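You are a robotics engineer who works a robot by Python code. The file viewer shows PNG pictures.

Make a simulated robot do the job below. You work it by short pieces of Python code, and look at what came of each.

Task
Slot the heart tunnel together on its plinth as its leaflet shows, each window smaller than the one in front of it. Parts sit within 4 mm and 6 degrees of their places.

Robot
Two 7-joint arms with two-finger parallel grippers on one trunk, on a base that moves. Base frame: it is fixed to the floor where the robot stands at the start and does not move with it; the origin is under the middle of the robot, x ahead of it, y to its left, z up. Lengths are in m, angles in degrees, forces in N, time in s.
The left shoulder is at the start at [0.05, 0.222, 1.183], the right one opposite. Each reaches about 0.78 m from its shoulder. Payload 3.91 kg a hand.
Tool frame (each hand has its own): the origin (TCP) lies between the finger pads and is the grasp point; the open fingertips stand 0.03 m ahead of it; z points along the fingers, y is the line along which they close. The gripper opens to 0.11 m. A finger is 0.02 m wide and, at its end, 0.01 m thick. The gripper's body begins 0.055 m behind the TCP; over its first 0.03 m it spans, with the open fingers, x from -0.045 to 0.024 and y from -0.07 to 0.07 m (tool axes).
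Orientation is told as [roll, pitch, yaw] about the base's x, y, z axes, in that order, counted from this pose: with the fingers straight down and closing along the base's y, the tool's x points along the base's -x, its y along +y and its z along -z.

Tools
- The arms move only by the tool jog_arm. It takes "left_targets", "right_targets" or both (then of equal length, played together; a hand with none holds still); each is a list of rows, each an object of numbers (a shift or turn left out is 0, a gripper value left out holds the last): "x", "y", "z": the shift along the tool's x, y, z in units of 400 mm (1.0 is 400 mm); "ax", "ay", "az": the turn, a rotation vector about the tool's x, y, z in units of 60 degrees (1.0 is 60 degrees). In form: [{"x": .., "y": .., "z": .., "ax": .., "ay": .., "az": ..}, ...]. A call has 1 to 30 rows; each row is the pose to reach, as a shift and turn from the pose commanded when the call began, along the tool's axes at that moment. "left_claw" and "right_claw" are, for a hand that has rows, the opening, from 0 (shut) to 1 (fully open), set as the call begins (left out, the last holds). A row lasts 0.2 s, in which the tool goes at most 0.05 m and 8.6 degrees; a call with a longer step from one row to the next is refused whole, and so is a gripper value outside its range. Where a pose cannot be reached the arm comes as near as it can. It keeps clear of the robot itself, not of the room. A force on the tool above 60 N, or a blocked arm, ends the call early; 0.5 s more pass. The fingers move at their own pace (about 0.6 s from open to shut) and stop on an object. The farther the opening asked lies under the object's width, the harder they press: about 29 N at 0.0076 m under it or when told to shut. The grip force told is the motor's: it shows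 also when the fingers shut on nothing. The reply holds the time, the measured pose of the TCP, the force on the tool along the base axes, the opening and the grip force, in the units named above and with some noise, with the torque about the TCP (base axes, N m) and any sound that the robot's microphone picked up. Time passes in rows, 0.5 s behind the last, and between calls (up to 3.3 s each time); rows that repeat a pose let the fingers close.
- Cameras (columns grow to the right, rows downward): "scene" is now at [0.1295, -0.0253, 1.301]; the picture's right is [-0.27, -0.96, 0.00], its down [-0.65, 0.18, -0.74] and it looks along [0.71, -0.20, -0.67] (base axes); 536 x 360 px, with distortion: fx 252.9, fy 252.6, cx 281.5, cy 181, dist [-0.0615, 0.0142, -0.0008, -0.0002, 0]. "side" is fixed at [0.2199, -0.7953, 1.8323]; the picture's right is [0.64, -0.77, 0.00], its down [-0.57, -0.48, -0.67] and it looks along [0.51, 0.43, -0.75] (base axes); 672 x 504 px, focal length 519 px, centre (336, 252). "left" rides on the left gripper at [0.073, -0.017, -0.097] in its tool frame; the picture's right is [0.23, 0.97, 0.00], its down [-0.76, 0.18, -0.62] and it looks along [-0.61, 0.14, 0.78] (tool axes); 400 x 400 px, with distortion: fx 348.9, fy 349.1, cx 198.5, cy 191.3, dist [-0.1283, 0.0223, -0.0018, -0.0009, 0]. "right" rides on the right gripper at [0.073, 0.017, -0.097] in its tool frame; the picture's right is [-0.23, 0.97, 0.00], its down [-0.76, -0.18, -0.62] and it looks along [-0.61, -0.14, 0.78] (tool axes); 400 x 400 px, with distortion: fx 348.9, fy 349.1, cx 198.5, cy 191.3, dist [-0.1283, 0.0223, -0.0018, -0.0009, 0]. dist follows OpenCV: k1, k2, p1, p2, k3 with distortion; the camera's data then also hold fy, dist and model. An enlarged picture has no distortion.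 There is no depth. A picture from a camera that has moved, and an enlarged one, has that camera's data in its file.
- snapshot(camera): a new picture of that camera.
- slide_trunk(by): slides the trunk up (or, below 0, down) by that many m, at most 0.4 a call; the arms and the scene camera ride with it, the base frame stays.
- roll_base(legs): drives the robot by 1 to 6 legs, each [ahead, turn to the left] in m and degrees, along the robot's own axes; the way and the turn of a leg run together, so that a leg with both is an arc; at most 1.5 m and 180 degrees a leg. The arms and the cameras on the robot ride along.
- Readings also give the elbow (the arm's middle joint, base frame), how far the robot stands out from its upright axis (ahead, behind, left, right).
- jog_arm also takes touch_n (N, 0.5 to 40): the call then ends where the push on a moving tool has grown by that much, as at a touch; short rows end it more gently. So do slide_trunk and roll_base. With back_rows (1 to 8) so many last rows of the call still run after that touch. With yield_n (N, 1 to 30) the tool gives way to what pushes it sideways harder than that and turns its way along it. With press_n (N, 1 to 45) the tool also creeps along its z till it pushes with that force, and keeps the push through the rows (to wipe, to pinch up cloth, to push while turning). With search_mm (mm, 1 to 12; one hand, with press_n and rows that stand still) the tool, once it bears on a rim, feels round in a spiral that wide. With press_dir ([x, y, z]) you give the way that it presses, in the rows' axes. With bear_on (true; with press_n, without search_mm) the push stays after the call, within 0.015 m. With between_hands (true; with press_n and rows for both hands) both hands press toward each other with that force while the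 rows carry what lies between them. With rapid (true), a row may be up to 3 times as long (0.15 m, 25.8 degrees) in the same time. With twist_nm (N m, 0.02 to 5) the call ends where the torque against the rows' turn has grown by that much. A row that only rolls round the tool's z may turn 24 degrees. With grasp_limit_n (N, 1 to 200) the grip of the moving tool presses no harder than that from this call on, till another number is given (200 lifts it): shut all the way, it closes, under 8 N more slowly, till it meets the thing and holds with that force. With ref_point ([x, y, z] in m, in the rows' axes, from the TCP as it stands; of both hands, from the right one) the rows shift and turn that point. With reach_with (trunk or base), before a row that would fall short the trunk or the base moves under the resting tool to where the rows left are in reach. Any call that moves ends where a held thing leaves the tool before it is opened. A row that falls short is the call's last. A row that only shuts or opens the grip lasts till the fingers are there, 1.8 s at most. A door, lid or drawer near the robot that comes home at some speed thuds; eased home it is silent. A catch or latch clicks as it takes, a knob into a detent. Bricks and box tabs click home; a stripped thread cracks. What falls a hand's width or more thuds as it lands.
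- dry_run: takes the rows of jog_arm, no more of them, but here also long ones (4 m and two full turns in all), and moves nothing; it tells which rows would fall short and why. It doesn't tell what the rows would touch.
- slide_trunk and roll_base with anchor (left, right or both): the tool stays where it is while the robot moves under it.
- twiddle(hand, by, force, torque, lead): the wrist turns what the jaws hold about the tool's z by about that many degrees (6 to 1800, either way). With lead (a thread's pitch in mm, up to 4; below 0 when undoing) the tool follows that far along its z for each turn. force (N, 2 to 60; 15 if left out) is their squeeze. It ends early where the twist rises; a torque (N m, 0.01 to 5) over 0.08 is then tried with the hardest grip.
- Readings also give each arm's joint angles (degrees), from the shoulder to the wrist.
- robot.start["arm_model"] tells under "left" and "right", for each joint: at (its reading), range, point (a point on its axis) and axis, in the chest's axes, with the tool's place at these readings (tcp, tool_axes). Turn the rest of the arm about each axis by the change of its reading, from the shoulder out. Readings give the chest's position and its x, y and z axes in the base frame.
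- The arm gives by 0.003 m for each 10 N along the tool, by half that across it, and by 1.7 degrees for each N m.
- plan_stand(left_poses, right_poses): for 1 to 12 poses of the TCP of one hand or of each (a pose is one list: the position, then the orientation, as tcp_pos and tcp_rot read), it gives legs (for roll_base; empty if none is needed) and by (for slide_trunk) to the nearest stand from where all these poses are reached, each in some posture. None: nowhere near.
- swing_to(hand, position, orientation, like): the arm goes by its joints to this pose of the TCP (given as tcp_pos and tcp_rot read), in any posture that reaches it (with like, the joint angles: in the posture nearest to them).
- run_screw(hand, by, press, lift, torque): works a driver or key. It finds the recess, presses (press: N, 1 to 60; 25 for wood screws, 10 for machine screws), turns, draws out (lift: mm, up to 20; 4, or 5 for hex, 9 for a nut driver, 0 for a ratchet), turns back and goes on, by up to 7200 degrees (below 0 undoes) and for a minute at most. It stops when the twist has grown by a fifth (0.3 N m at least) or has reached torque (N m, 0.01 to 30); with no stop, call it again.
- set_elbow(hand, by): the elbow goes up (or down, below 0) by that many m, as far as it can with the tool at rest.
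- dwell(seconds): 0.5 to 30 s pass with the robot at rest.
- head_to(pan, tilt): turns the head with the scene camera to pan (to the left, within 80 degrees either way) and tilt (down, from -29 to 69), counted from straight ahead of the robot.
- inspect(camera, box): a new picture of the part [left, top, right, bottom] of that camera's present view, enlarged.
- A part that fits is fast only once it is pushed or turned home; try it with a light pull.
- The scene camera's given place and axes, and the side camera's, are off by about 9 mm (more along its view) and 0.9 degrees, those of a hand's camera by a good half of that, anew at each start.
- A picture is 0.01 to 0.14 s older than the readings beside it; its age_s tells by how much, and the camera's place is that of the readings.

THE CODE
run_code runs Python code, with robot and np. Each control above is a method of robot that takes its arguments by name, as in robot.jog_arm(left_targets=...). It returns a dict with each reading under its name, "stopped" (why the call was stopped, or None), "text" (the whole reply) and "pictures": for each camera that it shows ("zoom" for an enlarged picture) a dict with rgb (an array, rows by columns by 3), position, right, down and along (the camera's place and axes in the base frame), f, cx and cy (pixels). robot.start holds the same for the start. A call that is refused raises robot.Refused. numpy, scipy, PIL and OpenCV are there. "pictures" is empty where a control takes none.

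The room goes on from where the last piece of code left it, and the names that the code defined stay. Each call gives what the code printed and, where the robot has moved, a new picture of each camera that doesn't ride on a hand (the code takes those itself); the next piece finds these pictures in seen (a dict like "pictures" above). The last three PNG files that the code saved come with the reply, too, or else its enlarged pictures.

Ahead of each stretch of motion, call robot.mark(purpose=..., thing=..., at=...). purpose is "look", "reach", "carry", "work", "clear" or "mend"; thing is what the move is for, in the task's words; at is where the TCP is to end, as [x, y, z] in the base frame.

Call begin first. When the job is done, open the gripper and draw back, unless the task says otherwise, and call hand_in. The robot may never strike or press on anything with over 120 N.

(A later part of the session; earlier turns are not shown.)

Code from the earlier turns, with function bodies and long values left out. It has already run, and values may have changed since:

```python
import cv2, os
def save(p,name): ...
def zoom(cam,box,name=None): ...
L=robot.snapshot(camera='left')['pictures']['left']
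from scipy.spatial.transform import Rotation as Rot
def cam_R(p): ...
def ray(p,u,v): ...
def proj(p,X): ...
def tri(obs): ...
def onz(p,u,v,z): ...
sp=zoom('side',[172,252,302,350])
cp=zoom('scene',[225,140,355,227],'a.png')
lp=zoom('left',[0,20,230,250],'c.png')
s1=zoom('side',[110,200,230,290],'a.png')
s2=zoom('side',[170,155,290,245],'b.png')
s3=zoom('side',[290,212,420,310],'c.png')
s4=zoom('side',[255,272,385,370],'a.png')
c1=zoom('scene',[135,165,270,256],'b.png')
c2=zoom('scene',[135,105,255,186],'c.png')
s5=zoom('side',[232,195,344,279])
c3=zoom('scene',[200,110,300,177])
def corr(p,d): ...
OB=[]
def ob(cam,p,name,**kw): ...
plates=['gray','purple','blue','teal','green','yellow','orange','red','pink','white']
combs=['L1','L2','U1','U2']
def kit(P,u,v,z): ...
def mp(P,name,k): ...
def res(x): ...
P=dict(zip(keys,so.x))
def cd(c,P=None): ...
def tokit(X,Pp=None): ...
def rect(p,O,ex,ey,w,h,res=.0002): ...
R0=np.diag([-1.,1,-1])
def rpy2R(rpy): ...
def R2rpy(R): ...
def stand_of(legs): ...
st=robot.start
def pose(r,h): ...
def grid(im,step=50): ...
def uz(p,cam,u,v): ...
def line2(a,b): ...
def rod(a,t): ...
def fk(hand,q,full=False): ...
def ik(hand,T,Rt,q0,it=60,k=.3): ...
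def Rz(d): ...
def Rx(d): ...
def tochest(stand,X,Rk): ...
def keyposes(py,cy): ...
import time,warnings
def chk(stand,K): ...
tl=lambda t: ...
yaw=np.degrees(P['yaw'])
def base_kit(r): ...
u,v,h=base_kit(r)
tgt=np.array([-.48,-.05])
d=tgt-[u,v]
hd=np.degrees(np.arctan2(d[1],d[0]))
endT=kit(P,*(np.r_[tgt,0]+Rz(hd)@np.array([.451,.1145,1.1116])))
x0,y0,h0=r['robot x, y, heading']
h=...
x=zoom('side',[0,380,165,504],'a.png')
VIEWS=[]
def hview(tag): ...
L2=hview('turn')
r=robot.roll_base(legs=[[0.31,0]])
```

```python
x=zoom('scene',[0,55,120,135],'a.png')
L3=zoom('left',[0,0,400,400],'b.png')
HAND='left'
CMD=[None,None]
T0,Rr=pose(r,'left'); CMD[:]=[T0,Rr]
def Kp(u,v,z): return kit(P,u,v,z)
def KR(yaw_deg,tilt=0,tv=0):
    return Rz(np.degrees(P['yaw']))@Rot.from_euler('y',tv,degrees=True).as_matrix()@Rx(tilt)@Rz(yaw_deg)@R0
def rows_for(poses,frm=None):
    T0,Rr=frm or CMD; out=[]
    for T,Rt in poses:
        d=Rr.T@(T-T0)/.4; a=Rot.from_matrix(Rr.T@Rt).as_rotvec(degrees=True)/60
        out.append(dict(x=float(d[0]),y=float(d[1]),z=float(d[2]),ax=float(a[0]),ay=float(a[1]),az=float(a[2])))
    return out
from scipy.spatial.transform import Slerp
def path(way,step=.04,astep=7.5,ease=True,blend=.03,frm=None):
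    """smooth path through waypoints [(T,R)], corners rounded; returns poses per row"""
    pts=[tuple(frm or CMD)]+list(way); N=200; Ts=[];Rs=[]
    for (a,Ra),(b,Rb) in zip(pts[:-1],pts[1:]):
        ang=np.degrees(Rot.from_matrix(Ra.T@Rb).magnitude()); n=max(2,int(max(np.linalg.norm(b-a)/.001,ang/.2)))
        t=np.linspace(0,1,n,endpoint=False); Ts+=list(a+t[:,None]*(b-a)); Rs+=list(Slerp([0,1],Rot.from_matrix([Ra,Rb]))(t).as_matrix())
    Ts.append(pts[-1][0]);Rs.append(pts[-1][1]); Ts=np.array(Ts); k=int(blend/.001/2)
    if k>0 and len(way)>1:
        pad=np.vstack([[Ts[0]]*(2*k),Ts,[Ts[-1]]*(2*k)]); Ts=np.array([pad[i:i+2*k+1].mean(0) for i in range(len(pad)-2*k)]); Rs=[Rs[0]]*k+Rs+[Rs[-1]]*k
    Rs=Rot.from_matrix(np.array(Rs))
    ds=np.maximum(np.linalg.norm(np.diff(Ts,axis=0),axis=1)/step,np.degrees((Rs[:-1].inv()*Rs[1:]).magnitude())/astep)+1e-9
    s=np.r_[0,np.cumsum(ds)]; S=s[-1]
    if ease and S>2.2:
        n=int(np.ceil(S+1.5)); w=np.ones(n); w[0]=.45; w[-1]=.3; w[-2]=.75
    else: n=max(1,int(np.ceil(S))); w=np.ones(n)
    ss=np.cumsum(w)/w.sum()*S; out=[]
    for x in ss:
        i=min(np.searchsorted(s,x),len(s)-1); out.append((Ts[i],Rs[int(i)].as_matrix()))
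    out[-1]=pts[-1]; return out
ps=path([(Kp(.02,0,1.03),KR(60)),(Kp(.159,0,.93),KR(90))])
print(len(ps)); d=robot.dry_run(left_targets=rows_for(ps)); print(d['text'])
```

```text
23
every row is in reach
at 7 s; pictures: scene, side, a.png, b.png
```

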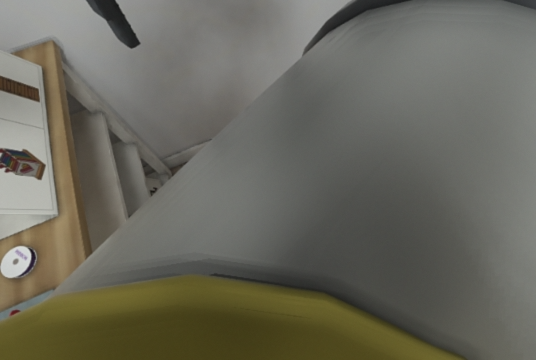

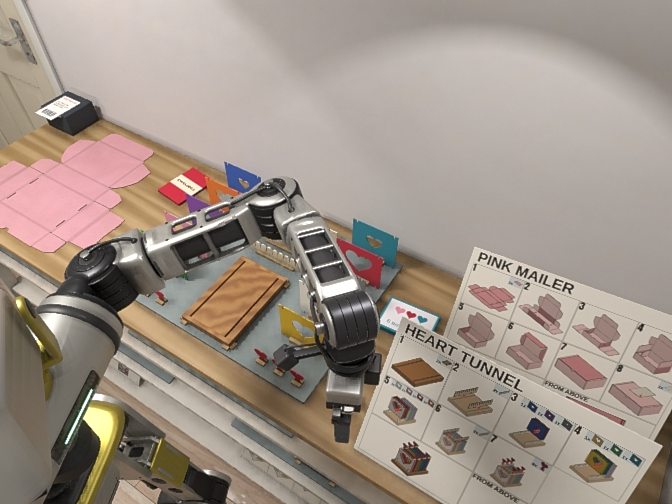

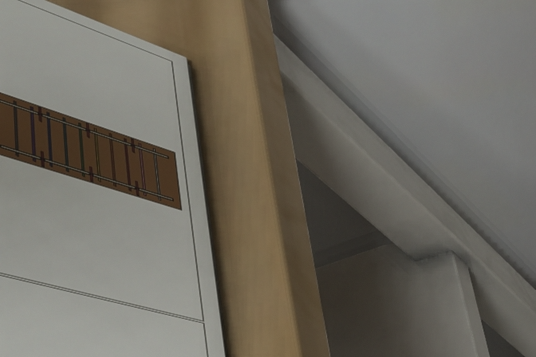

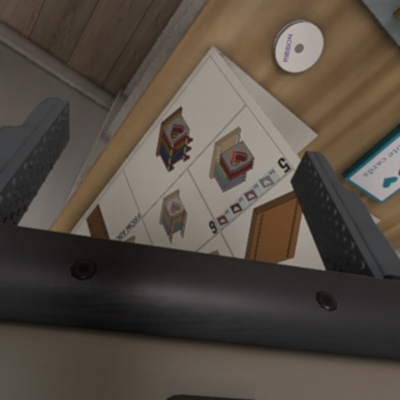

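```python
LOG=[]
def brief(r):
    T,Rm=pose(r,'left'); e=(T-CMD[0])*1000; a=Rot.from_matrix(Rm@CMD[1].T).as_rotvec(degrees=True); Rk=Rz(-np.degrees(P['yaw']))
    print(f"t={r['clock']} stop={r['stopped']} kit={tokit(T)} err(mm,uvz)={np.round(Rk@e,1)} rot={np.round(Rk@a,2)} F={np.round(Rk@np.array(r['left_contact_force']),1)} M={np.round(Rk@np.array(r['left_torque']),2)} w={r['left_gripper_width']} g={r['left_grip_force']} q={r['left_joint angles']} chest={r['chest position']}")
    ex=[l for l in r['text'].split('\n') if not any(l.startswith(k) for k in('clock','left_','right_','trunk','robot x','stands','chest','head'))]
    if ex: print('   |',' / '.join(ex))
def run(ps,claw=None,check=True,**kw):
    global r
    rows=rows_for(ps)
    if check:
        d=robot.dry_run(left_targets=rows)
        if 'every row is in reach' not in d['text']: raise RuntimeError(d['text'])
    if claw is not None: kw['left_claw']=claw/.11
    r=robot.jog_arm(left_targets=rows,**kw)
    if r['stopped'] is None: CMD[:]=[np.array(ps[-1][0]),np.array(ps[-1][1])]
    LOG.append((CMD[0].copy(),CMD[1].copy(),{k:v for k,v in r.items() if k!='pictures'}))
    brief(r); return r
def hand_view(tag,n=3):
    """full picture plus n x n enlarged tiles"""
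    V=dict(tag=tag,cmd=(CMD[0].copy(),CMD[1].copy()),read=pose(r,'left'),w=r['left_gripper_width'])
    V['full']=robot.snapshot(camera='left')['pictures']['left']; V['tiles']=[]
    s=100
    for j in range(3):
        for i in range(4):
            V['tiles'].append(robot.inspect(camera='left',box=[i*s,j*s,(i+1)*s,(j+1)*s])['pictures']['zoom'])
    VIEWS.append(V); return V
robot.mark(purpose='reach',thing='lower comb',at=list(Kp(.159,0,.87)))
ps=path([(Kp(-.03,-.10,1.02),KR(10))])
run(ps); print(r['pictures'].keys())
V=hand_view('way1'); save(V['full'],'a.png')
for t in V['tiles'][:6]: print(t['f'],t['cx'],t['cy'],t['along'],t['position'])
print(V['full']['along'])
```

```text
t=9.5 stop=None kit=[-0.0302 -0.1016  1.0174] err(mm,uvz)=[-0.2 -1.6 -2.6] rot=[-0.21  0.06 -0.01] F=[0.  0.1 0.4] M=[0.   0.01 0.01] w=0.1099 g=0.1 q=[93.3, 107.7, -85.5, 136.5, -85.1, 95.8, -75.5] chest=[0.1639, -0.2545, 1.1786]
   | left joints allow a turn about the tool's z of: [90.0, -240.0]
dict_keys([])
1214.1 748.7 721.6 [ 0.5304  0.3226 -0.784 ] [ 0.557  -0.2831  1.1161]
1286.5 387.1 738.7 [ 0.5304  0.3226 -0.784 ] [ 0.557  -0.2831  1.1161]
1282.1 0.8 737.6 [ 0.5304  0.3226 -0.784 ] [ 0.557  -0.2831  1.1161]
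1198.5 -355.7 716.7 [ 0.5304  0.3226 -0.784 ] [ 0.557  -0.2831  1.1161]
1278.8 764.5 358.3 [ 0.5304  0.3226 -0.784 ] [ 0.557  -0.2831  1.1161]
1371.9 394.0 365.1 [ 0.5304  0.3226 -0.784 ] [ 0.557  -0.2831  1.1161]
[ 0.5304  0.3226 -0.784 ]
at 10 s; pictures: scene, side, a.png
```

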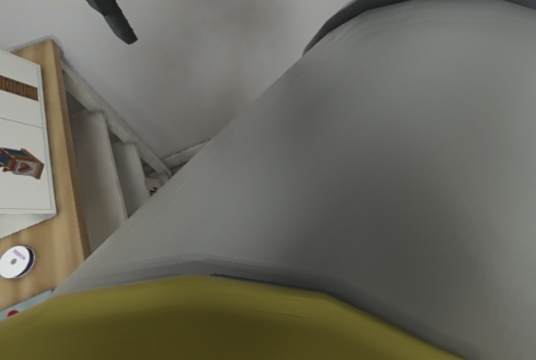

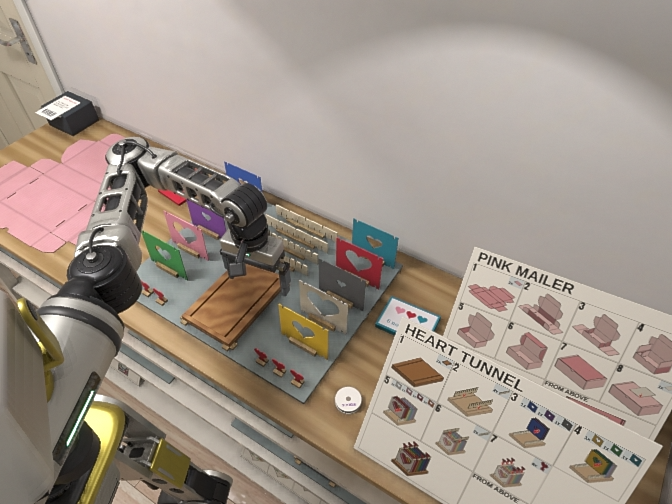

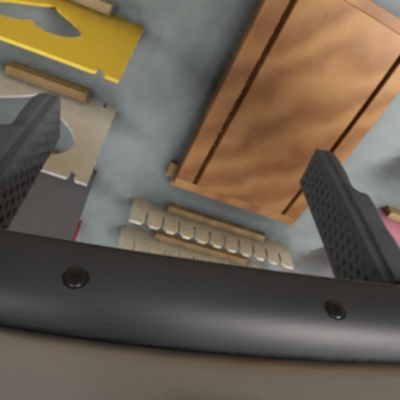

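```python
def mosaic(tiles,f=1400.,x0=-.60,x1=.61,y0=-.58,y1=.32):
    Wd,Hd=int((x1-x0)*f),int((y1-y0)*f); cx,cy=-x0*f,-y0*f
    acc=np.zeros((Hd,Wd,3),np.float32); ws=np.zeros((Hd,Wd),np.float32)
    for t in tiles:
        s=f/t['f']; M=np.array([[s,0,cx-s*t['cx']],[0,s,cy-s*t['cy']]]); im=np.asarray(t['rgb']).astype(np.float32); h,w=im.shape[:2]
        wy=np.minimum(np.arange(h)+.5,h-.5-np.arange(h)); wx=np.minimum(np.arange(w)+.5,w-.5-np.arange(w)); wt=np.minimum(np.minimum.outer(wy,wx),15).astype(np.float32)
        wv=cv2.warpAffine(wt,M,(Wd,Hd)); acc+=cv2.warpAffine(im,M,(Wd,Hd),flags=cv2.INTER_CUBIC,borderMode=cv2.BORDER_REPLICATE)*wv[...,None]; ws+=wv
    p={k:tiles[0][k] for k in('position','right','down','along')}
    p.update(f=f,cx=cx,cy=cy,rgb=np.clip(acc/np.maximum(ws,1e-6)[...,None],0,255).astype(np.uint8),ok=ws>.3); return p
V['img']=mosaic(V['tiles']); save(V['img'],'a.png')
g=zoom('left',[170,130,237,197],'b.png')
g=zoom('left',[250,160,317,227],'c.png')
```

```text
at 10 s; pictures: a.png, b.png, c.png
```

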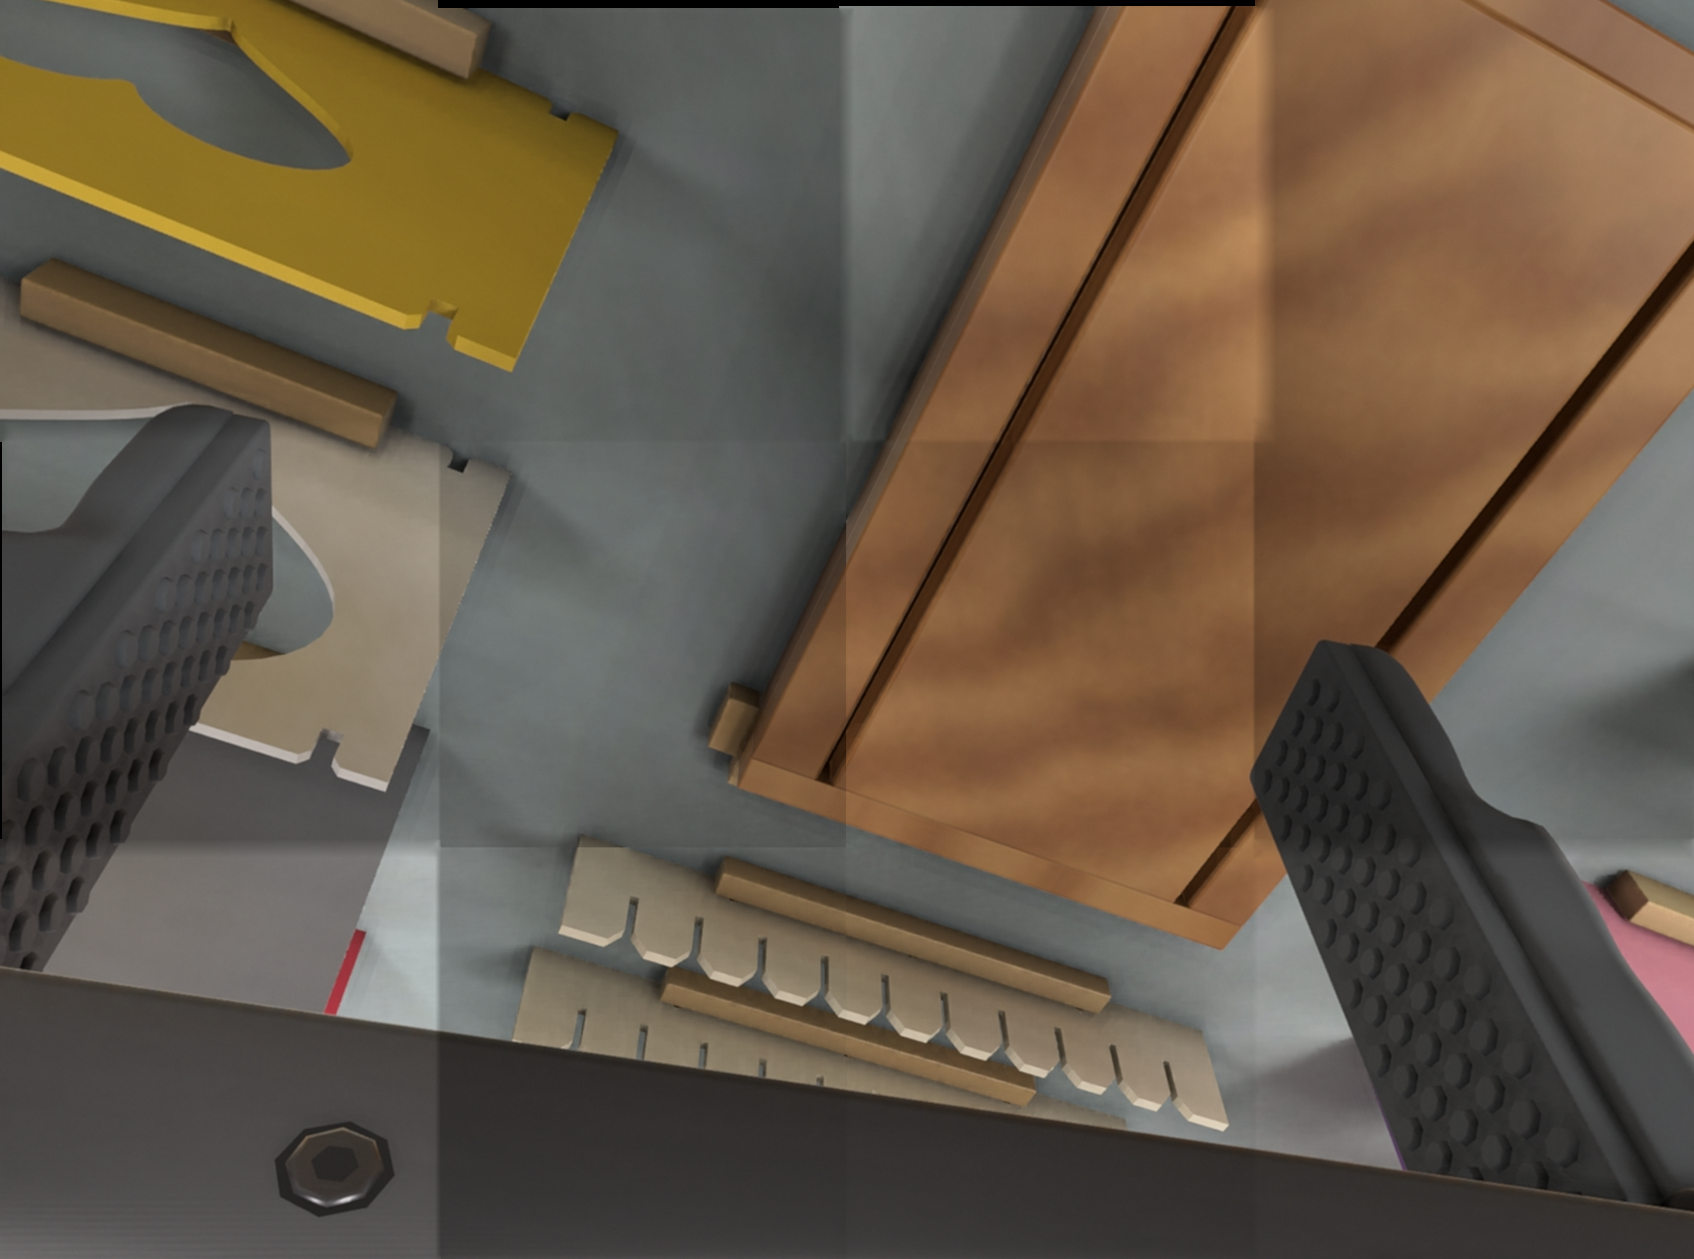

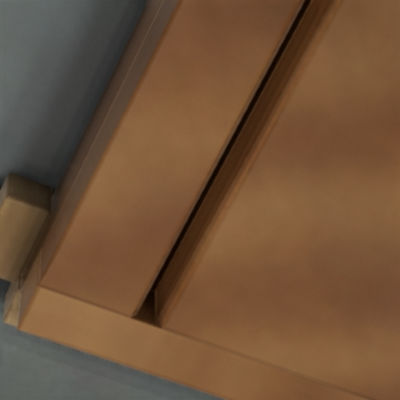

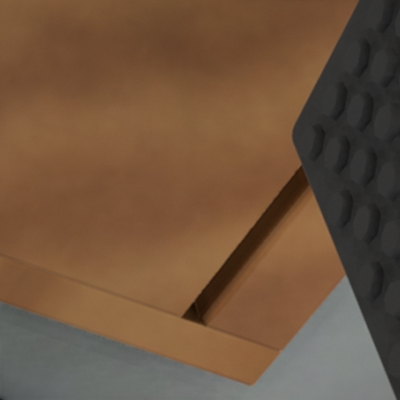

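```python
lib=r'''
import numpy as np, cv2
from scipy.spatial.transform import Rotation as Rot
from scipy.optimize import least_squares
from scipy.ndimage import map_coordinates
Q={}; SIG={}; MU={}; INST={}; STOPS={}; VW={}
def par(k,v,s): Q[k]=float(v); MU[k]=float(v); SIG[k]=float(s)
def rv(a): return cv2.Rodrigues(np.array(a,float))[0]
def six(k): return np.array([Q[k+'.'+c] for c in 'xyzabc'])
def par6(k,v,s):
    for c,a,b in zip('xyzabc',v,s): par(k+'.'+c,a,b)
def notch(c,w,d,cw,ch,y,sg):
    return [(c-w/2-cw,y),(c-w/2,y+sg*ch),(c-w/2,y+sg*d),(c+w/2,y+sg*d),(c+w/2,y+sg*ch),(c+w/2+cw,y)]
def outline(kind):
    q=Q
    if kind=='plate':
        W,H=q['W'],q['H']; b=[];t=[]
        for c in(-q['GW']/2,q['GW']/2): b+=notch(c,q['nw'],q['nd'],q['ncw'],q['nch'],0,1); t+=notch(c,q['nw'],q['nd'],q['ncw'],q['nch'],H,-1)
        return np.array([(-W/2,0)]+b+[(W/2,0),(W/2,H)]+t[::-1]+[(-W/2,H)]),q['t']
    if kind in('combL','combU'):
        W,H=q['CL'],q['CH']; b=[];t=[]
        up=kind=='combL'
        for i in(-3,0,3): b+=notch(i*q['p'],q['nw'],q['nd'],q['ncw'],q['nch'],0 if up else H,1 if up else -1)
        for i in range(10): t+=notch((i-4.5)*q['p'],q['sw'],q['sd'],q['scw'],q['sch'],H if up else 0,-1 if up else 1)
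        if not up: b,t=t,b
        return np.array([(-W/2,0)]+b+[(W/2,0),(W/2,H)]+t[::-1]+[(-W/2,H)]),q['t']
    if kind=='plinth':
        a,b=q['PL']/2,q['PW']/2; return np.array([(-a,-b),(a,-b),(a,b),(-a,b)]),q['PH']
    if kind in('grooveL','grooveR'):
        a,b=q['GL']/2,q['gw']/2; c=q['GW']/2*(1 if kind[-1]=='L' else -1); return np.array([(-a,c-b),(a,c-b),(a,c+b),(-a,c+b)]),0.
    if kind=='heart': return HEART(),q['t']
    if kind=='rackP': return np.array([(-.031,0),(.031,0),(.031,.013),(-.031,.013)]),.026
    if kind=='rackC': return np.array([(-.06,0),(.06,0),(.06,.008),(-.06,.008)]),.022
    if kind=='rackH': return np.array([(-.013,0),(.013,0),(.013,.008),(-.013,.008)]),.024
AX=dict(cross=np.array([[0,0,1],[1,0,0],[0,1,0.]]),long=np.array([[1,0,0],[0,0,-1],[0,1,0.]]),flat=np.eye(3),tool=np.array([[1,0,0],[0,0,1],[0,-1,0.]]))
def kitT():
    k=six('kit'); return k[:3],rv([k[3],k[4],0])@rv([0,0,k[5]])
def toolT(stop):
    T,R=STOPS[stop]['read']; e=six('e'+stop); return T+e[:3],rv(e[3:])@R
def frame(name,stop=None):
    I=INST[name]; k=six(I.get('pose',name)); O=k[:3].copy(); A=rv(k[3:])@I.get('R',np.eye(3))@AX[I['ax']]
    if I['kind']=='plinth': O[2]-=Q['PH']/2
    T,R=toolT(stop) if I['ax']=='tool' else kitT()
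    return T+R@O,R@A
def camT(v):
    if v['cam']=='left':
        T,R=toolT(v['stop']); h=six('he'); return T+R@(HE[0]+h[:3]),(R@rv(h[3:])@HE[1]).T
    d=six(v['cam']); p=v['img']; return np.array(p['position'])+d[:3],(rv(d[3:])@np.array([p['right'],p['down'],p['along']]).T).T
def pj(v,C,X):
    c=(X-C[0])@C[1].T; p=v['img']; return np.stack([p['f']*c[:,0]/c[:,2]+p['cx'],p['f']*c[:,1]/c[:,2]+p['cy']],1)
def inpoly(pts,poly):
    x,y=pts[:,0:1],pts[:,1:2]; x1,y1=poly[:,0],poly[:,1]; x2,y2=np.roll(x1,-1),np.roll(y1,-1)
    with np.errstate(all='ignore'): c=((y1>y)!=(y2>y))&(x<(x2-x1)*(y-y1)/(y2-y1)+x1)
    return c.sum(1)%2==1
def boxhit(o,X,lo,hi):
    d=X-o
    with np.errstate(all='ignore'): a=(lo-o)/d; b=(hi-o)/d
    t0=np.nanmax(np.minimum(a,b),1); t1=np.nanmin(np.maximum(a,b),1); return (t0<t1)&(t0<1)&(t1>0)
def visible(v,C,X):
    ok=np.ones(len(X),bool); o=C[0]
    for n in v['inst']:
        I=INST[n]
        if I['kind'].startswith('groove'): continue
        O,A=frame(n,v.get('stop')); ol,t=outline(I['kind']); ol_=A.T@(o-O); Xl=(X-O)@A
        L=np.linalg.norm(Xl-ol_,axis=1)
        if I['kind'].startswith('rack') or I['kind']=='plinth':
            m=.001 if I['kind']!='plinth' else -.0004
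            ok&=~boxhit(ol_,Xl,np.r_[ol.min(0),-t/2]-m,np.r_[ol.max(0),t/2]+m); continue
        for z in(-t/2,-t/4,0,t/4,t/2):
            with np.errstate(all='ignore'): s=(z-ol_[2])/(Xl[:,2]-ol_[2])
            c=ok&(s>0)&((1-s)*L>.0012); idx=np.where(c)[0]
            if len(idx): ok[idx[inpoly((ol_+s[idx,None]*(Xl[idx]-ol_))[:,:2],ol)]]=False
    if v.get('stop'):
        T,R=toolT(v['stop']); w=STOPS[v['stop']]['w']/2; ol_=R.T@(o-T); Xl=(X-T)@R; m=v.get('fm',.0012)
        bx=[((-.045,-.06,-.2),(.025,.06,-.054))]
        for s in(1,-1):
            for th,z1 in((.0105,.03),(.016,.004)):
                ys=sorted([s*(w+.0002),s*(w+th+m)]) if w<.004 else sorted([s*(w-m),s*(w+th+m)]); bx.append(((-.01-m,ys[0],-.06),(.01+m,ys[1],z1+m)))
        if v['cam']!='left': bx+=[((.045,-.045,-.16),(.105,.012,-.07)),((-.06,-.06,-.26),(.06,.06,-.1))]
        for lo,hi in bx: ok&=~boxhit(ol_,Xl,np.array(lo),np.array(hi))
    return ok
def pts_of(n,stop,idx,fr,sg):
    O,A=frame(n,stop); ol,t=outline(INST[n]['kind']); a=ol[idx]; b=ol[(idx+1)%len(ol)]; s=a+(b-a)*fr[:,None]
    return O+np.c_[s,sg*t/2]@A.T
def samples(v,names=None,sp=14,sil=False):
    C=camT(v); out=[]; Hh,Ww=v['img']['rgb'].shape[:2]
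    for n in names or v['inst']:
        I=INST[n]
        if I['kind'].startswith('rack') or n not in v['inst']: continue
        O,A=frame(n,v.get('stop')); ol,t=outline(I['kind']); oc=A.T@(C[0]-O); idx=[];fr=[];sg=[]
        d=np.roll(ol,-1,0)-ol; m=np.c_[d[:,1],-d[:,0]]; side=((oc[:2]-ol)*m).sum(1)>0
        for s in((1,) if I['kind'] in('plinth','grooveL','grooveR') else (1,-1)):
            face=(oc[2]-s*t/2)*s>0; X=O+np.c_[ol,np.full(len(ol),s*t/2)]@A.T
            dep=(X-C[0])@C[1][2]; uv=pj(v,C,X); Lp=np.linalg.norm(np.roll(uv,-1,0)-uv,axis=1)
            for i in range(len(ol)):
                if t>0 and(not(face or side[i]) or (sil and face and side[i] and I['kind']!='plinth')): continue
                if dep[i]<.01 or dep[(i+1)%len(ol)]<.01 or Lp[i]<6: continue
                if I.get('nobottom') and ol[i,1]<1e-6 and abs(d[i,1])<1e-6: continue
                k=int(min(60,max(1,Lp[i]//sp))); idx+=[i]*k; fr+=list((np.arange(k)+.5)/k); sg+=[s]*k
        if not idx: continue
        idx,fr,sg=np.array(idx),np.array(fr),np.array(sg); X=pts_of(n,v.get('stop'),idx,fr,sg); uv=pj(v,C,X)
        ok=(uv[:,0]>12)&(uv[:,0]<Ww-12)&(uv[:,1]>14)&(uv[:,1]<Hh-12)
        if not ok.any(): continue
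        ok[ok]=visible(v,C,X[ok])
        if 'mask' in v and ok.any(): ok[ok]=v['mask'][uv[ok,1].astype(int),uv[ok,0].astype(int)]
        if not ok.any(): continue
        tg=pj(v,C,pts_of(n,v.get('stop'),idx,fr+1e-3,sg))-uv; tg/=np.linalg.norm(tg,axis=1)[:,None]
        out.append(dict(n=n,idx=idx[ok],fr=fr[ok],sg=sg[ok],uv=uv[ok],tg=tg[ok],nm=np.c_[-tg[ok,1],tg[ok,0]]))
    return out
def flo(v):
    if 'fl' not in v: v['fl']=cv2.GaussianBlur(np.sqrt(np.asarray(v['img']['rgb']).astype(np.float32)+8)*20,(0,0),.9)
    return v['fl']
def measure(v,S,rng,thr=1.2):
    im=flo(v); ks=np.arange(-rng-1.5,rng+1.6,.5); out=[]
    for s in S:
        pr=0
        for a in(-2,0,2):
            p=s['uv'][:,None,:]+a*s['tg'][:,None,:]+ks[None,:,None]*s['nm'][:,None,:]
            pr=pr+np.stack([map_coordinates(im[...,c],[p[...,1],p[...,0]],order=1,mode='nearest') for c in range(3)],-1)/3
        g=np.linalg.norm(pr[:,2:]-pr[:,:-2],axis=2)/1.732; kk=ks[1:-1]
        pk=np.zeros_like(g); pk[:,1:-1]=g[:,1:-1]*((g[:,1:-1]>=g[:,:-2])&(g[:,1:-1]>g[:,2:]))
        j=np.argmax(np.sqrt(pk)*np.exp(-.5*(kk/(rng*.8))**2),1); j=np.clip(j,1,len(kk)-2); i=np.arange(len(j))
        a,b,c=g[i,j-1],g[i,j],g[i,j+1]; ok=pk[i,j]>thr
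        off=kk[j]+.5*np.clip(.5*(a-c)/np.minimum(a-2*b+c,-1e-6),-1,1)
        if ok.any(): out.append(dict(n=s['n'],idx=s['idx'][ok],fr=s['fr'][ok],sg=s['sg'][ok],nm=s['nm'][ok],m=(s['uv']+off[:,None]*s['nm'])[ok],w=np.clip(b[ok]/5,.3,1)))
    return out
def expand(free):
    ks=[]
    for f in free: ks+=[f] if f in Q else [f+'.'+c for c in 'xyzabc']
    return [k for k in dict.fromkeys(ks) if SIG[k]>0]
def vres(v,M):
    C=camT(v); r=[((pj(v,C,pts_of(s['n'],v.get('stop'),s['idx'],s['fr'],s['sg']))-s['m'])*s['nm']).sum(1) for s in M]
    return np.concatenate(r) if r else np.zeros(0)
def depends(k,v,M):
    b=k.split('.')[0]
    if '.' not in k or b=='kit': return True
    if b=='he': return v['cam']=='left'
    if b==v['cam'] or b=='e'+str(v.get('stop')): return True
    return any(INST[s['n']].get('pose',s['n'])==b for s in M)
COV={}
def fit(views,free,rngs=(10,5,3,2),names=None,sp=14,verbose=True,spx=1.5,extra=None):
    ks=expand(free); vs=[VW[x] for x in views]; sg=np.array([SIG[k] for k in ks]); mu=np.array([MU[k] for k in ks])
    for rng in rngs:
        Ms=[measure(v,samples(v,names,sp,sil=rng>6),rng) for v in vs]; Js=[];r0=[];ws=[]
        for v,M in zip(vs,Ms):
            r=vres(v,M); J=np.zeros((len(r),len(ks))); ofs=np.r_[0,np.cumsum([len(s['w']) for s in M])].astype(int)
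            for j,k in enumerate(ks):
                if not depends(k,v,M) or not len(r): continue
                b=k.split('.')[0]; sub=[i for i,s in enumerate(M) if INST[s['n']].get('pose',s['n'])==b] if '.' in k else []
                Q[k]+=1e-5
                if sub:
                    for i in sub: J[ofs[i]:ofs[i+1],j]=(vres(v,[M[i]])-r[ofs[i]:ofs[i+1]])/1e-5
                else: J[:,j]=(vres(v,M)-r)/1e-5
                Q[k]-=1e-5
            Js.append(J);r0.append(r);ws.append(np.concatenate([s['w'] for s in M]) if M else np.zeros(0))
        J=np.vstack(Js);r=np.concatenate(r0);w=np.concatenate(ws); x=np.array([Q[k] for k in ks]); d=np.zeros(len(ks))
        for c in np.geomspace(rng*.7,max(.5,rng*.2),8):
            e=r+J@d; ww=w/(1+(e/c)**2)/spx**2; Hs=J.T@(J*ww[:,None])+np.diag(1/sg**2); d=np.linalg.solve(Hs,-J.T@(ww*r)-(x-mu)/sg**2)
        for k,a in zip(ks,x+d): Q[k]=float(a)
    sd=np.sqrt(np.diag(np.linalg.inv(Hs))); COV.update(zip(ks,sd)); rep=[]
    for nme,v,M in zip(views,vs,Ms):
        e=vres(v,M); rep.append(f"{nme}: n={len(e)} med={np.median(abs(e)) if len(e) else 0:.2f}")
    if verbose: print('; '.join(rep))
def show6(k):
    x=six(k); s=[COV.get(k+'.'+c,0) for c in 'xyzabc']
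    print(k.ljust(9),np.round(x[:3]*1000,2),np.round(np.degrees(x[3:]),2),' sd',np.round(np.array(s[:3])*1000,2),np.round(np.degrees(s[3:]),2))
def overlay(name,fn=None,box=None,sc=1.,sp=7,names=None):
    v=VW[name]; im=np.asarray(v['img']['rgb']).astype(np.uint8); x0,y0,x1,y1=box or(0,0,im.shape[1],im.shape[0])
    im=np.ascontiguousarray(cv2.resize(im[y0:y1,x0:x1],None,fx=sc,fy=sc,interpolation=cv2.INTER_CUBIC if sc>=1 else cv2.INTER_AREA))
    for s in samples(v,names,sp/sc):
        for p in((s['uv']-[x0,y0]+.5)*sc-.5): cv2.circle(im,(int(p[0]*16),int(p[1]*16)),14,(0,255,0),-1,cv2.LINE_AA,4)
    if fn: cv2.imwrite(fn,im[...,::-1])
    return im
'''
exec(lib)
def mosaic(V,f=1400.,x0=-.60,x1=.61,y0=-.58,y1=.32):
    Wd,Hd=int((x1-x0)*f),int((y1-y0)*f); cx,cy=-x0*f,-y0*f; F=V['full']; tiles=V['tiles']
    K=np.array([[F['f'],0,F['cx']],[0,F['fy'],F['cy']],[0,0,1]]); mx,my=cv2.initUndistortRectifyMap(K,np.array(F['dist']),None,np.array([[f,0,cx],[0,f,cy],[0,0,1]]),(Wd,Hd),cv2.CV_32FC1)
    ref=cv2.GaussianBlur(cv2.remap(np.asarray(F['rgb']).astype(np.float32),mx,my,cv2.INTER_LINEAR,borderMode=cv2.BORDER_REPLICATE),(0,0),4)
    acc=np.zeros((Hd,Wd,3),np.float32); ws=np.zeros((Hd,Wd),np.float32)
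    for t in tiles:
        s=f/t['f']; M=np.array([[s,0,cx-s*t['cx']],[0,s,cy-s*t['cy']]]); im=np.asarray(t['rgb']).astype(np.float32); h,w=im.shape[:2]
        wy=np.minimum(np.arange(h)+.5,h-.5-np.arange(h)); wx=np.minimum(np.arange(w)+.5,w-.5-np.arange(w)); wt=np.minimum(np.minimum.outer(wy,wx),25).astype(np.float32)
        wv=cv2.warpAffine(wt,M,(Wd,Hd)); wi=cv2.warpAffine(im,M,(Wd,Hd),flags=cv2.INTER_CUBIC,borderMode=cv2.BORDER_REPLICATE); m=wv>8
        g=np.median(ref[m][::7].sum(1)/np.maximum(wi[m][::7].sum(1),5)) if m.any() else 1
        acc+=wi*g*wv[...,None]; ws+=wv
    p={k:tiles[0][k] for k in('position','right','down','along')}
    p.update(f=f,cx=cx,cy=cy,rgb=np.clip(acc/np.maximum(ws,1e-6)[...,None],0,255).astype(np.uint8)); return p
# nominal hand-eye
hs=[(pose(st,'left'),L),(V['read'],V['full']),(pose(LOG[0][2],'left'),V['full'])]
for (T,Rm),p in hs: print(Rm.T@(p['position']-T),(Rm.T@cam_R(p).T).T.ravel())
HE=(np.mean([Rm.T@(p['position']-T) for (T,Rm),p in hs[:2]],0),Rot.from_matrix([Rm.T@cam_R(p).T for (T,Rm),p in hs[:2]]).mean().as_matrix())
def read_from_cam(p):
    Rm=Rot.from_matrix(cam_R(p).T).as_matrix()@HE[1].T; return np.array(p['position'])-Rm@HE[0],Rm
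D=np.radians(1)
for k,v,s in [('W',.1245,.001),('H',.112,.001),('GW',.1028,.001),('nw',.0036,.0005),('nd',.008,.001),('ncw',.0012,.0005),('nch',.002,.001),('t',.003,.0003),('CL',.198,.001),('CH',.036,.001),('p',.018,.0002),('sw',.0035,.0005),('sd',.018,.001),('scw',.0035,.001),('sch',.005,.001),('PL',.2191,.001),('PW',.1409,.001),('PH',.02,.001),('GL',.1996,.001),('gw',.006,.001)]: par(k,v,s)
par6('kit',[P['ox'],P['oy'],P['z0'],0,0,P['yaw']],[.01,.01,.01,0,0,D]); par6('he',[0]*6,[.0035]*3+[.35*D]*3)
par6('side',cd('side'),[.007]*3+[.6*D]*3); par6('scene',cd('scene'),[.007]*3+[.6*D]*3)
for c in 'xyzabc': MU['side.'+c]=0; MU['scene.'+c]=0
INST['plinth']=dict(kind='plinth',ax='flat'); par6('plinth',[0,0,.02,0,0,0],[0,0,.001,0,0,0])
INST['gL']=dict(kind='grooveL',ax='flat',pose='plinth'); INST['gR']=dict(kind='grooveR',ax='flat',pose='plinth')
for n in plates+combs:
    INST[n]=dict(kind='plate' if n in plates else 'comb'+n[0],ax='cross',nobottom=True); par6(n,[P[n+'u']+.0015,P[n+'v'],0,0,0,0],[.002,.002,0,0,.7*D,.4*D])
    INST['r'+n]=dict(kind='rackP' if n in plates else 'rackC',ax='cross'); par6('r'+n,[P[n+'u']+.0015,P[n+'v'],0,0,0,0],[0]*6)
WORLD=list(INST)
def add_stop(tag,p,w,cmd=None):
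    STOPS[tag]=dict(read=read_from_cam(p),w=w,cmd=cmd); par6('e'+tag,[0]*6,[.0007]*3+[.1*D]*3)
add_stop('way1',V['full'],.11,V['cmd']); VW['way1']=dict(cam='left',stop='way1',img=mosaic(V),inst=list(WORLD),fm=.003)
add_stop('start',L,.11); VW['start']=dict(cam='left',stop='start',img=lp,inst=list(WORLD),fm=.004)
for nm,p in dict(sp=sp,s1=s1,s2=s2,s3=s3,s4=s4,s5=s5).items(): VW[nm]=dict(cam='side',img=p,inst=list(WORLD))
for nm,p in dict(cp=cp,c1=c1,c2=c2,c3=c3).items(): VW[nm]=dict(cam='scene',img=p,inst=list(WORLD))
overlay('way1','a.png',sc=.7); overlay('s5','b.png',sc=1.5); overlay('cp','c.png',sc=1.5)
```

```text
[ 0.0748 -0.0175 -0.099 ] [ 0.23    0.9732 -0.0013 -0.7615  0.1791 -0.623  -0.6061  0.1442  0.7821]
[ 0.073  -0.0171 -0.0985] [ 0.2285  0.9736 -0.0003 -0.7618  0.1785 -0.6227 -0.6062  0.1425  0.7825]
[ 0.073  -0.0171 -0.0985] [ 0.2285  0.9736 -0.0003 -0.7618  0.1785 -0.6227 -0.6062  0.1425  0.7825]
at 10 s; pictures: a.png, b.png, c.png
```

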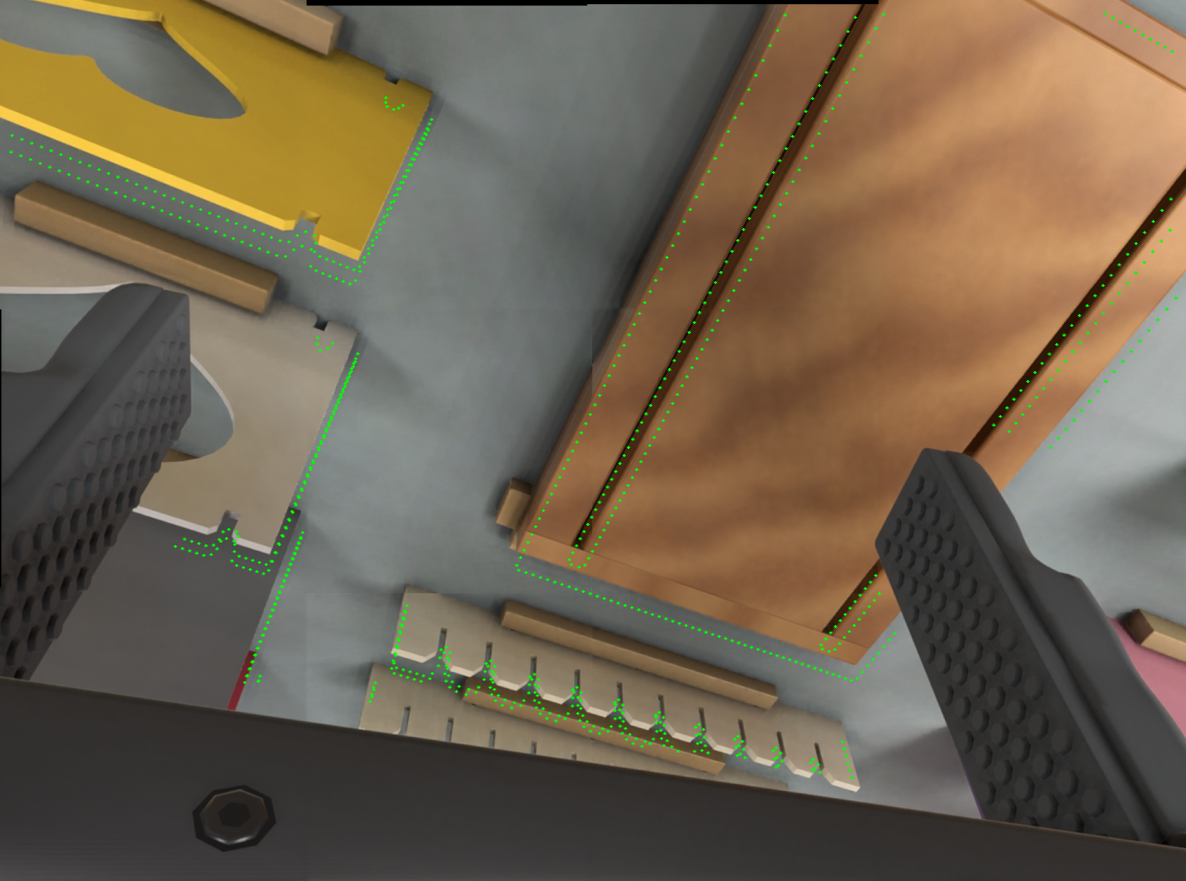

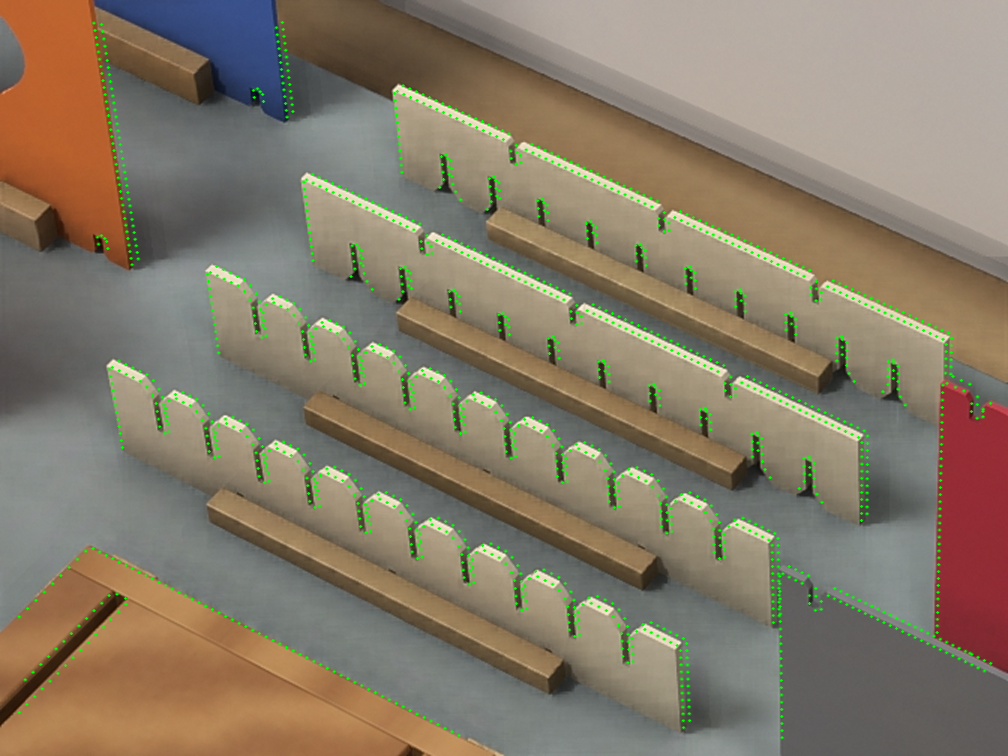

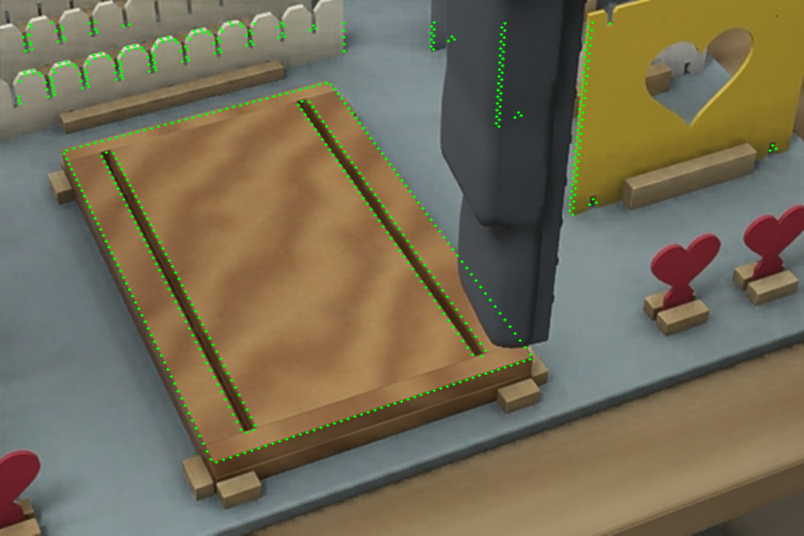

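```python
HE=(np.array([.073,-.017,-.097]),Rot.from_matrix(V['read'][1].T@cam_R(V['full']).T).as_matrix())
STOPS['way1']['read']=read_from_cam(V['full']); STOPS['start']['read']=read_from_cam(L)
def fitpts(obs,free):
    ks=expand(free); sg=np.array([SIG[k] for k in ks]); mu=np.array([MU[k] for k in ks])
    def f(x):
        for k,a in zip(ks,x): Q[k]=a
        r=[]
        for vn,n,loc,uv in obs:
            v=VW[vn]; O,A=frame(n,v.get('stop')); r+=list((pj(v,camT(v),(O+A@np.array(loc))[None])[0]-uv)/1.5)
        return np.r_[r,(x-mu)/sg]
    s=least_squares(f,[Q[k] for k in ks],x_scale=.001); e=f(s.x); return np.round(e[:2*len(obs)]*1.5,1)
def old_obs():
    nm={id(p):k for k,p in dict(sp=sp,s1=s1,s2=s2,s3=s3,s4=s4,s5=s5,cp=cp,c1=c1,c2=c2,c3=c3,start=lp).items()}; o=[]
    for cam,p,n,k,uv in OB:
        if id(p) not in nm or k[0]=='g' or n=='red': continue
        if n=='plinth': loc=((1 if k[0]=='B' else -1)*Q['PL']/2,(1 if k[1]=='L' else -1)*Q['PW']/2,Q['PH']/2)
        else:
            W,H=(Q['W'],Q['H']) if n in plates else (Q['CL'],Q['CH']); loc=((1 if k[1]=='L' else -1)*W/2,H if k[0]=='T' else 0,-.0015)
        o.append((nm[id(p)],n,loc,uv))
    return o
o=[('way1','plinth',(.1095,-.0705,.01),(738,788)),('way1','plinth',(.1095,.0705,.01),(1222,948)),('way1','L1',(-.099,.036,.0015),(560,934)),('way1','L1',(.099,.036,.0015),(1225,1130)),
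('way1','yellow',(.06225,.112,.0015),(513,371)),('way1','white',(.06225,.112,.0015),(386,790)),('way1','yellow',(.06225,0,-.0015),(617,131))]
print(fitpts(o+old_obs(),['kit','he','side','scene','eway1','estart']+plates+combs)[:14])
VW['cp']['mask']=np.ones(cp['rgb'].shape[:2],bool); VW['cp']['mask'][:240,288:385]=False
VW['c2']['mask']=np.ones(c2['rgb'].shape[:2],bool); VW['c2']['mask'][:262,:170]=False
VW['c3']['mask']=np.ones(c3['rgb'].shape[:2],bool); VW['c3']['mask'][:,500:]=False
SHP=['W','H','GW','nw','nd','ncw','nch','t','CL','CH','p','sw','sd','scw','sch','PL','PW']
NOG=[n for n in WORLD if n not in('gL','gR')]
base_views=['way1','start','sp','s1','s2','s3','s4','s5','cp','c1','c2','c3']
t0=time.time()
fit(base_views,['kit','he','side','scene','eway1','estart','plinth']+plates+combs+SHP,rngs=(5,3,2,2),names=NOG,sp=10)
print(time.time()-t0)
for k in ['kit','he','side','scene','eway1','estart','plinth']+plates+combs: show6(k)
print({k:round(Q[k]*1000,2) for k in SHP})
overlay('way1','a.png',sc=1)
```

```text
[-0.7 -0.2  0.5 -0.9  0.2  1.8 -1.5 -0.5 -1.3 -0.5 -0.   0.1  2.1  0.2]
way1: n=752 med=0.50; start: n=148 med=0.29; sp: n=244 med=0.13; s1: n=285 med=0.26; s2: n=498 med=0.29; s3: n=593 med=0.30; s4: n=315 med=0.19; s5: n=715 med=0.41; cp: n=175 med=0.27; c1: n=112 med=0.22; c2: n=458 med=0.31; c3: n=552 med=0.34
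12.222867727279663
kit       [ 628.41 -139.13  822.96] [0.   0.   8.07]  sd [2.34 2.32 2.87] [0.   0.   0.15]
he        [ 1.87  0.13 -0.17] [-0.76 -0.1  -0.27]  sd [2.32 2.45 2.77] [0.09 0.11 0.16]
side      [-7.75  0.26 -1.07] [-0.19 -0.36  0.2 ]  sd [3.25 3.07 3.01] [0.05 0.07 0.15]
scene     [-17.42  -9.65   0.25] [ 0.38 -0.91  0.37]  sd [2.52 2.98 2.84] [0.06 0.05 0.15]
eway1     [ 0.46 -1.1   0.01] [-0.05 -0.04 -0.05]  sd [0.66 0.64 0.61] [0.09 0.09 0.08]
estart    [-0.17  1.19  0.  ] [0.12 0.01 0.07]  sd [0.66 0.64 0.61] [0.09 0.09 0.09]
plinth    [ 0.    0.   20.41] [0. 0. 0.]  sd [0.   0.   0.29] [0. 0. 0.]
gray      [ 139.44 -206.73    0.  ] [0.   1.15 0.1 ]  sd [0.39 0.32 0.  ] [0.   0.17 0.13]
purple    [139.83 206.76   0.  ] [ 0.    1.01 -0.1 ]  sd [0.36 0.36 0.  ] [0.   0.15 0.1 ]
blue      [294.46 207.07   0.  ] [ 0.    0.96 -0.12]  sd [0.62 0.43 0.  ] [0.   0.21 0.15]
teal      [ 295.21 -206.77    0.  ] [0.   0.46 0.14]  sd [0.75 0.39 0.  ] [0.   0.32 0.2 ]
green     [-14.42 206.5    0.  ] [ 0.    1.11 -0.27]  sd [0.3  0.34 0.  ] [0.   0.16 0.1 ]
yellow    [ -14.9  -206.39    0.  ] [ 0.    1.24 -0.14]  sd [0.24 0.33 0.  ] [0.   0.12 0.09]
orange    [217.15 207.04   0.  ] [ 0.    0.96 -0.08]  sd [0.5 0.4 0. ] [0.   0.18 0.12]
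red       [ 216.95 -206.82    0.  ] [0.   1.07 0.15]  sd [0.52 0.35 0.  ] [0.   0.21 0.15]
pink      [ 62.63 206.59   0.  ] [ 0.    1.16 -0.12]  sd [0.3  0.34 0.  ] [0.   0.15 0.1 ]
white     [  62.3  -206.52    0.  ] [0.   1.13 0.09]  sd [0.32 0.32 0.  ] [0.   0.16 0.11]
L1        [157.     0.09   0.  ] [ 0.   -0.14 -0.02]  sd [0.32 0.14 0.  ] [0.   0.42 0.07]
L2        [202.83   0.14   0.  ] [ 0.    0.03 -0.04]  sd [0.4  0.16 0.  ] [0.   0.48 0.09]
U1        [248.81   0.2    0.  ] [ 0.   -0.09  0.  ]  sd [0.44 0.21 0.  ] [0.   0.4  0.09]
U2        [294.61   0.14   0.  ] [ 0.   -0.65  0.01]  sd [0.51 0.24 0.  ] [0.   0.41 0.09]
{'W': 124.84, 'H': 111.65, 'GW': 102.84, 'nw': 3.54, 'nd': 7.98, 'ncw': 1.26, 'nch': 2.14, 't': 2.3, 'CL': 198.03, 'CH': 36.46, 'p': 18.17, 'sw': 2.23, 'sd': 17.88, 'scw': 3.73, 'sch': 4.74, 'PL': 218.79, 'PW': 140.93}
at 10 s; pictures: a.png
```

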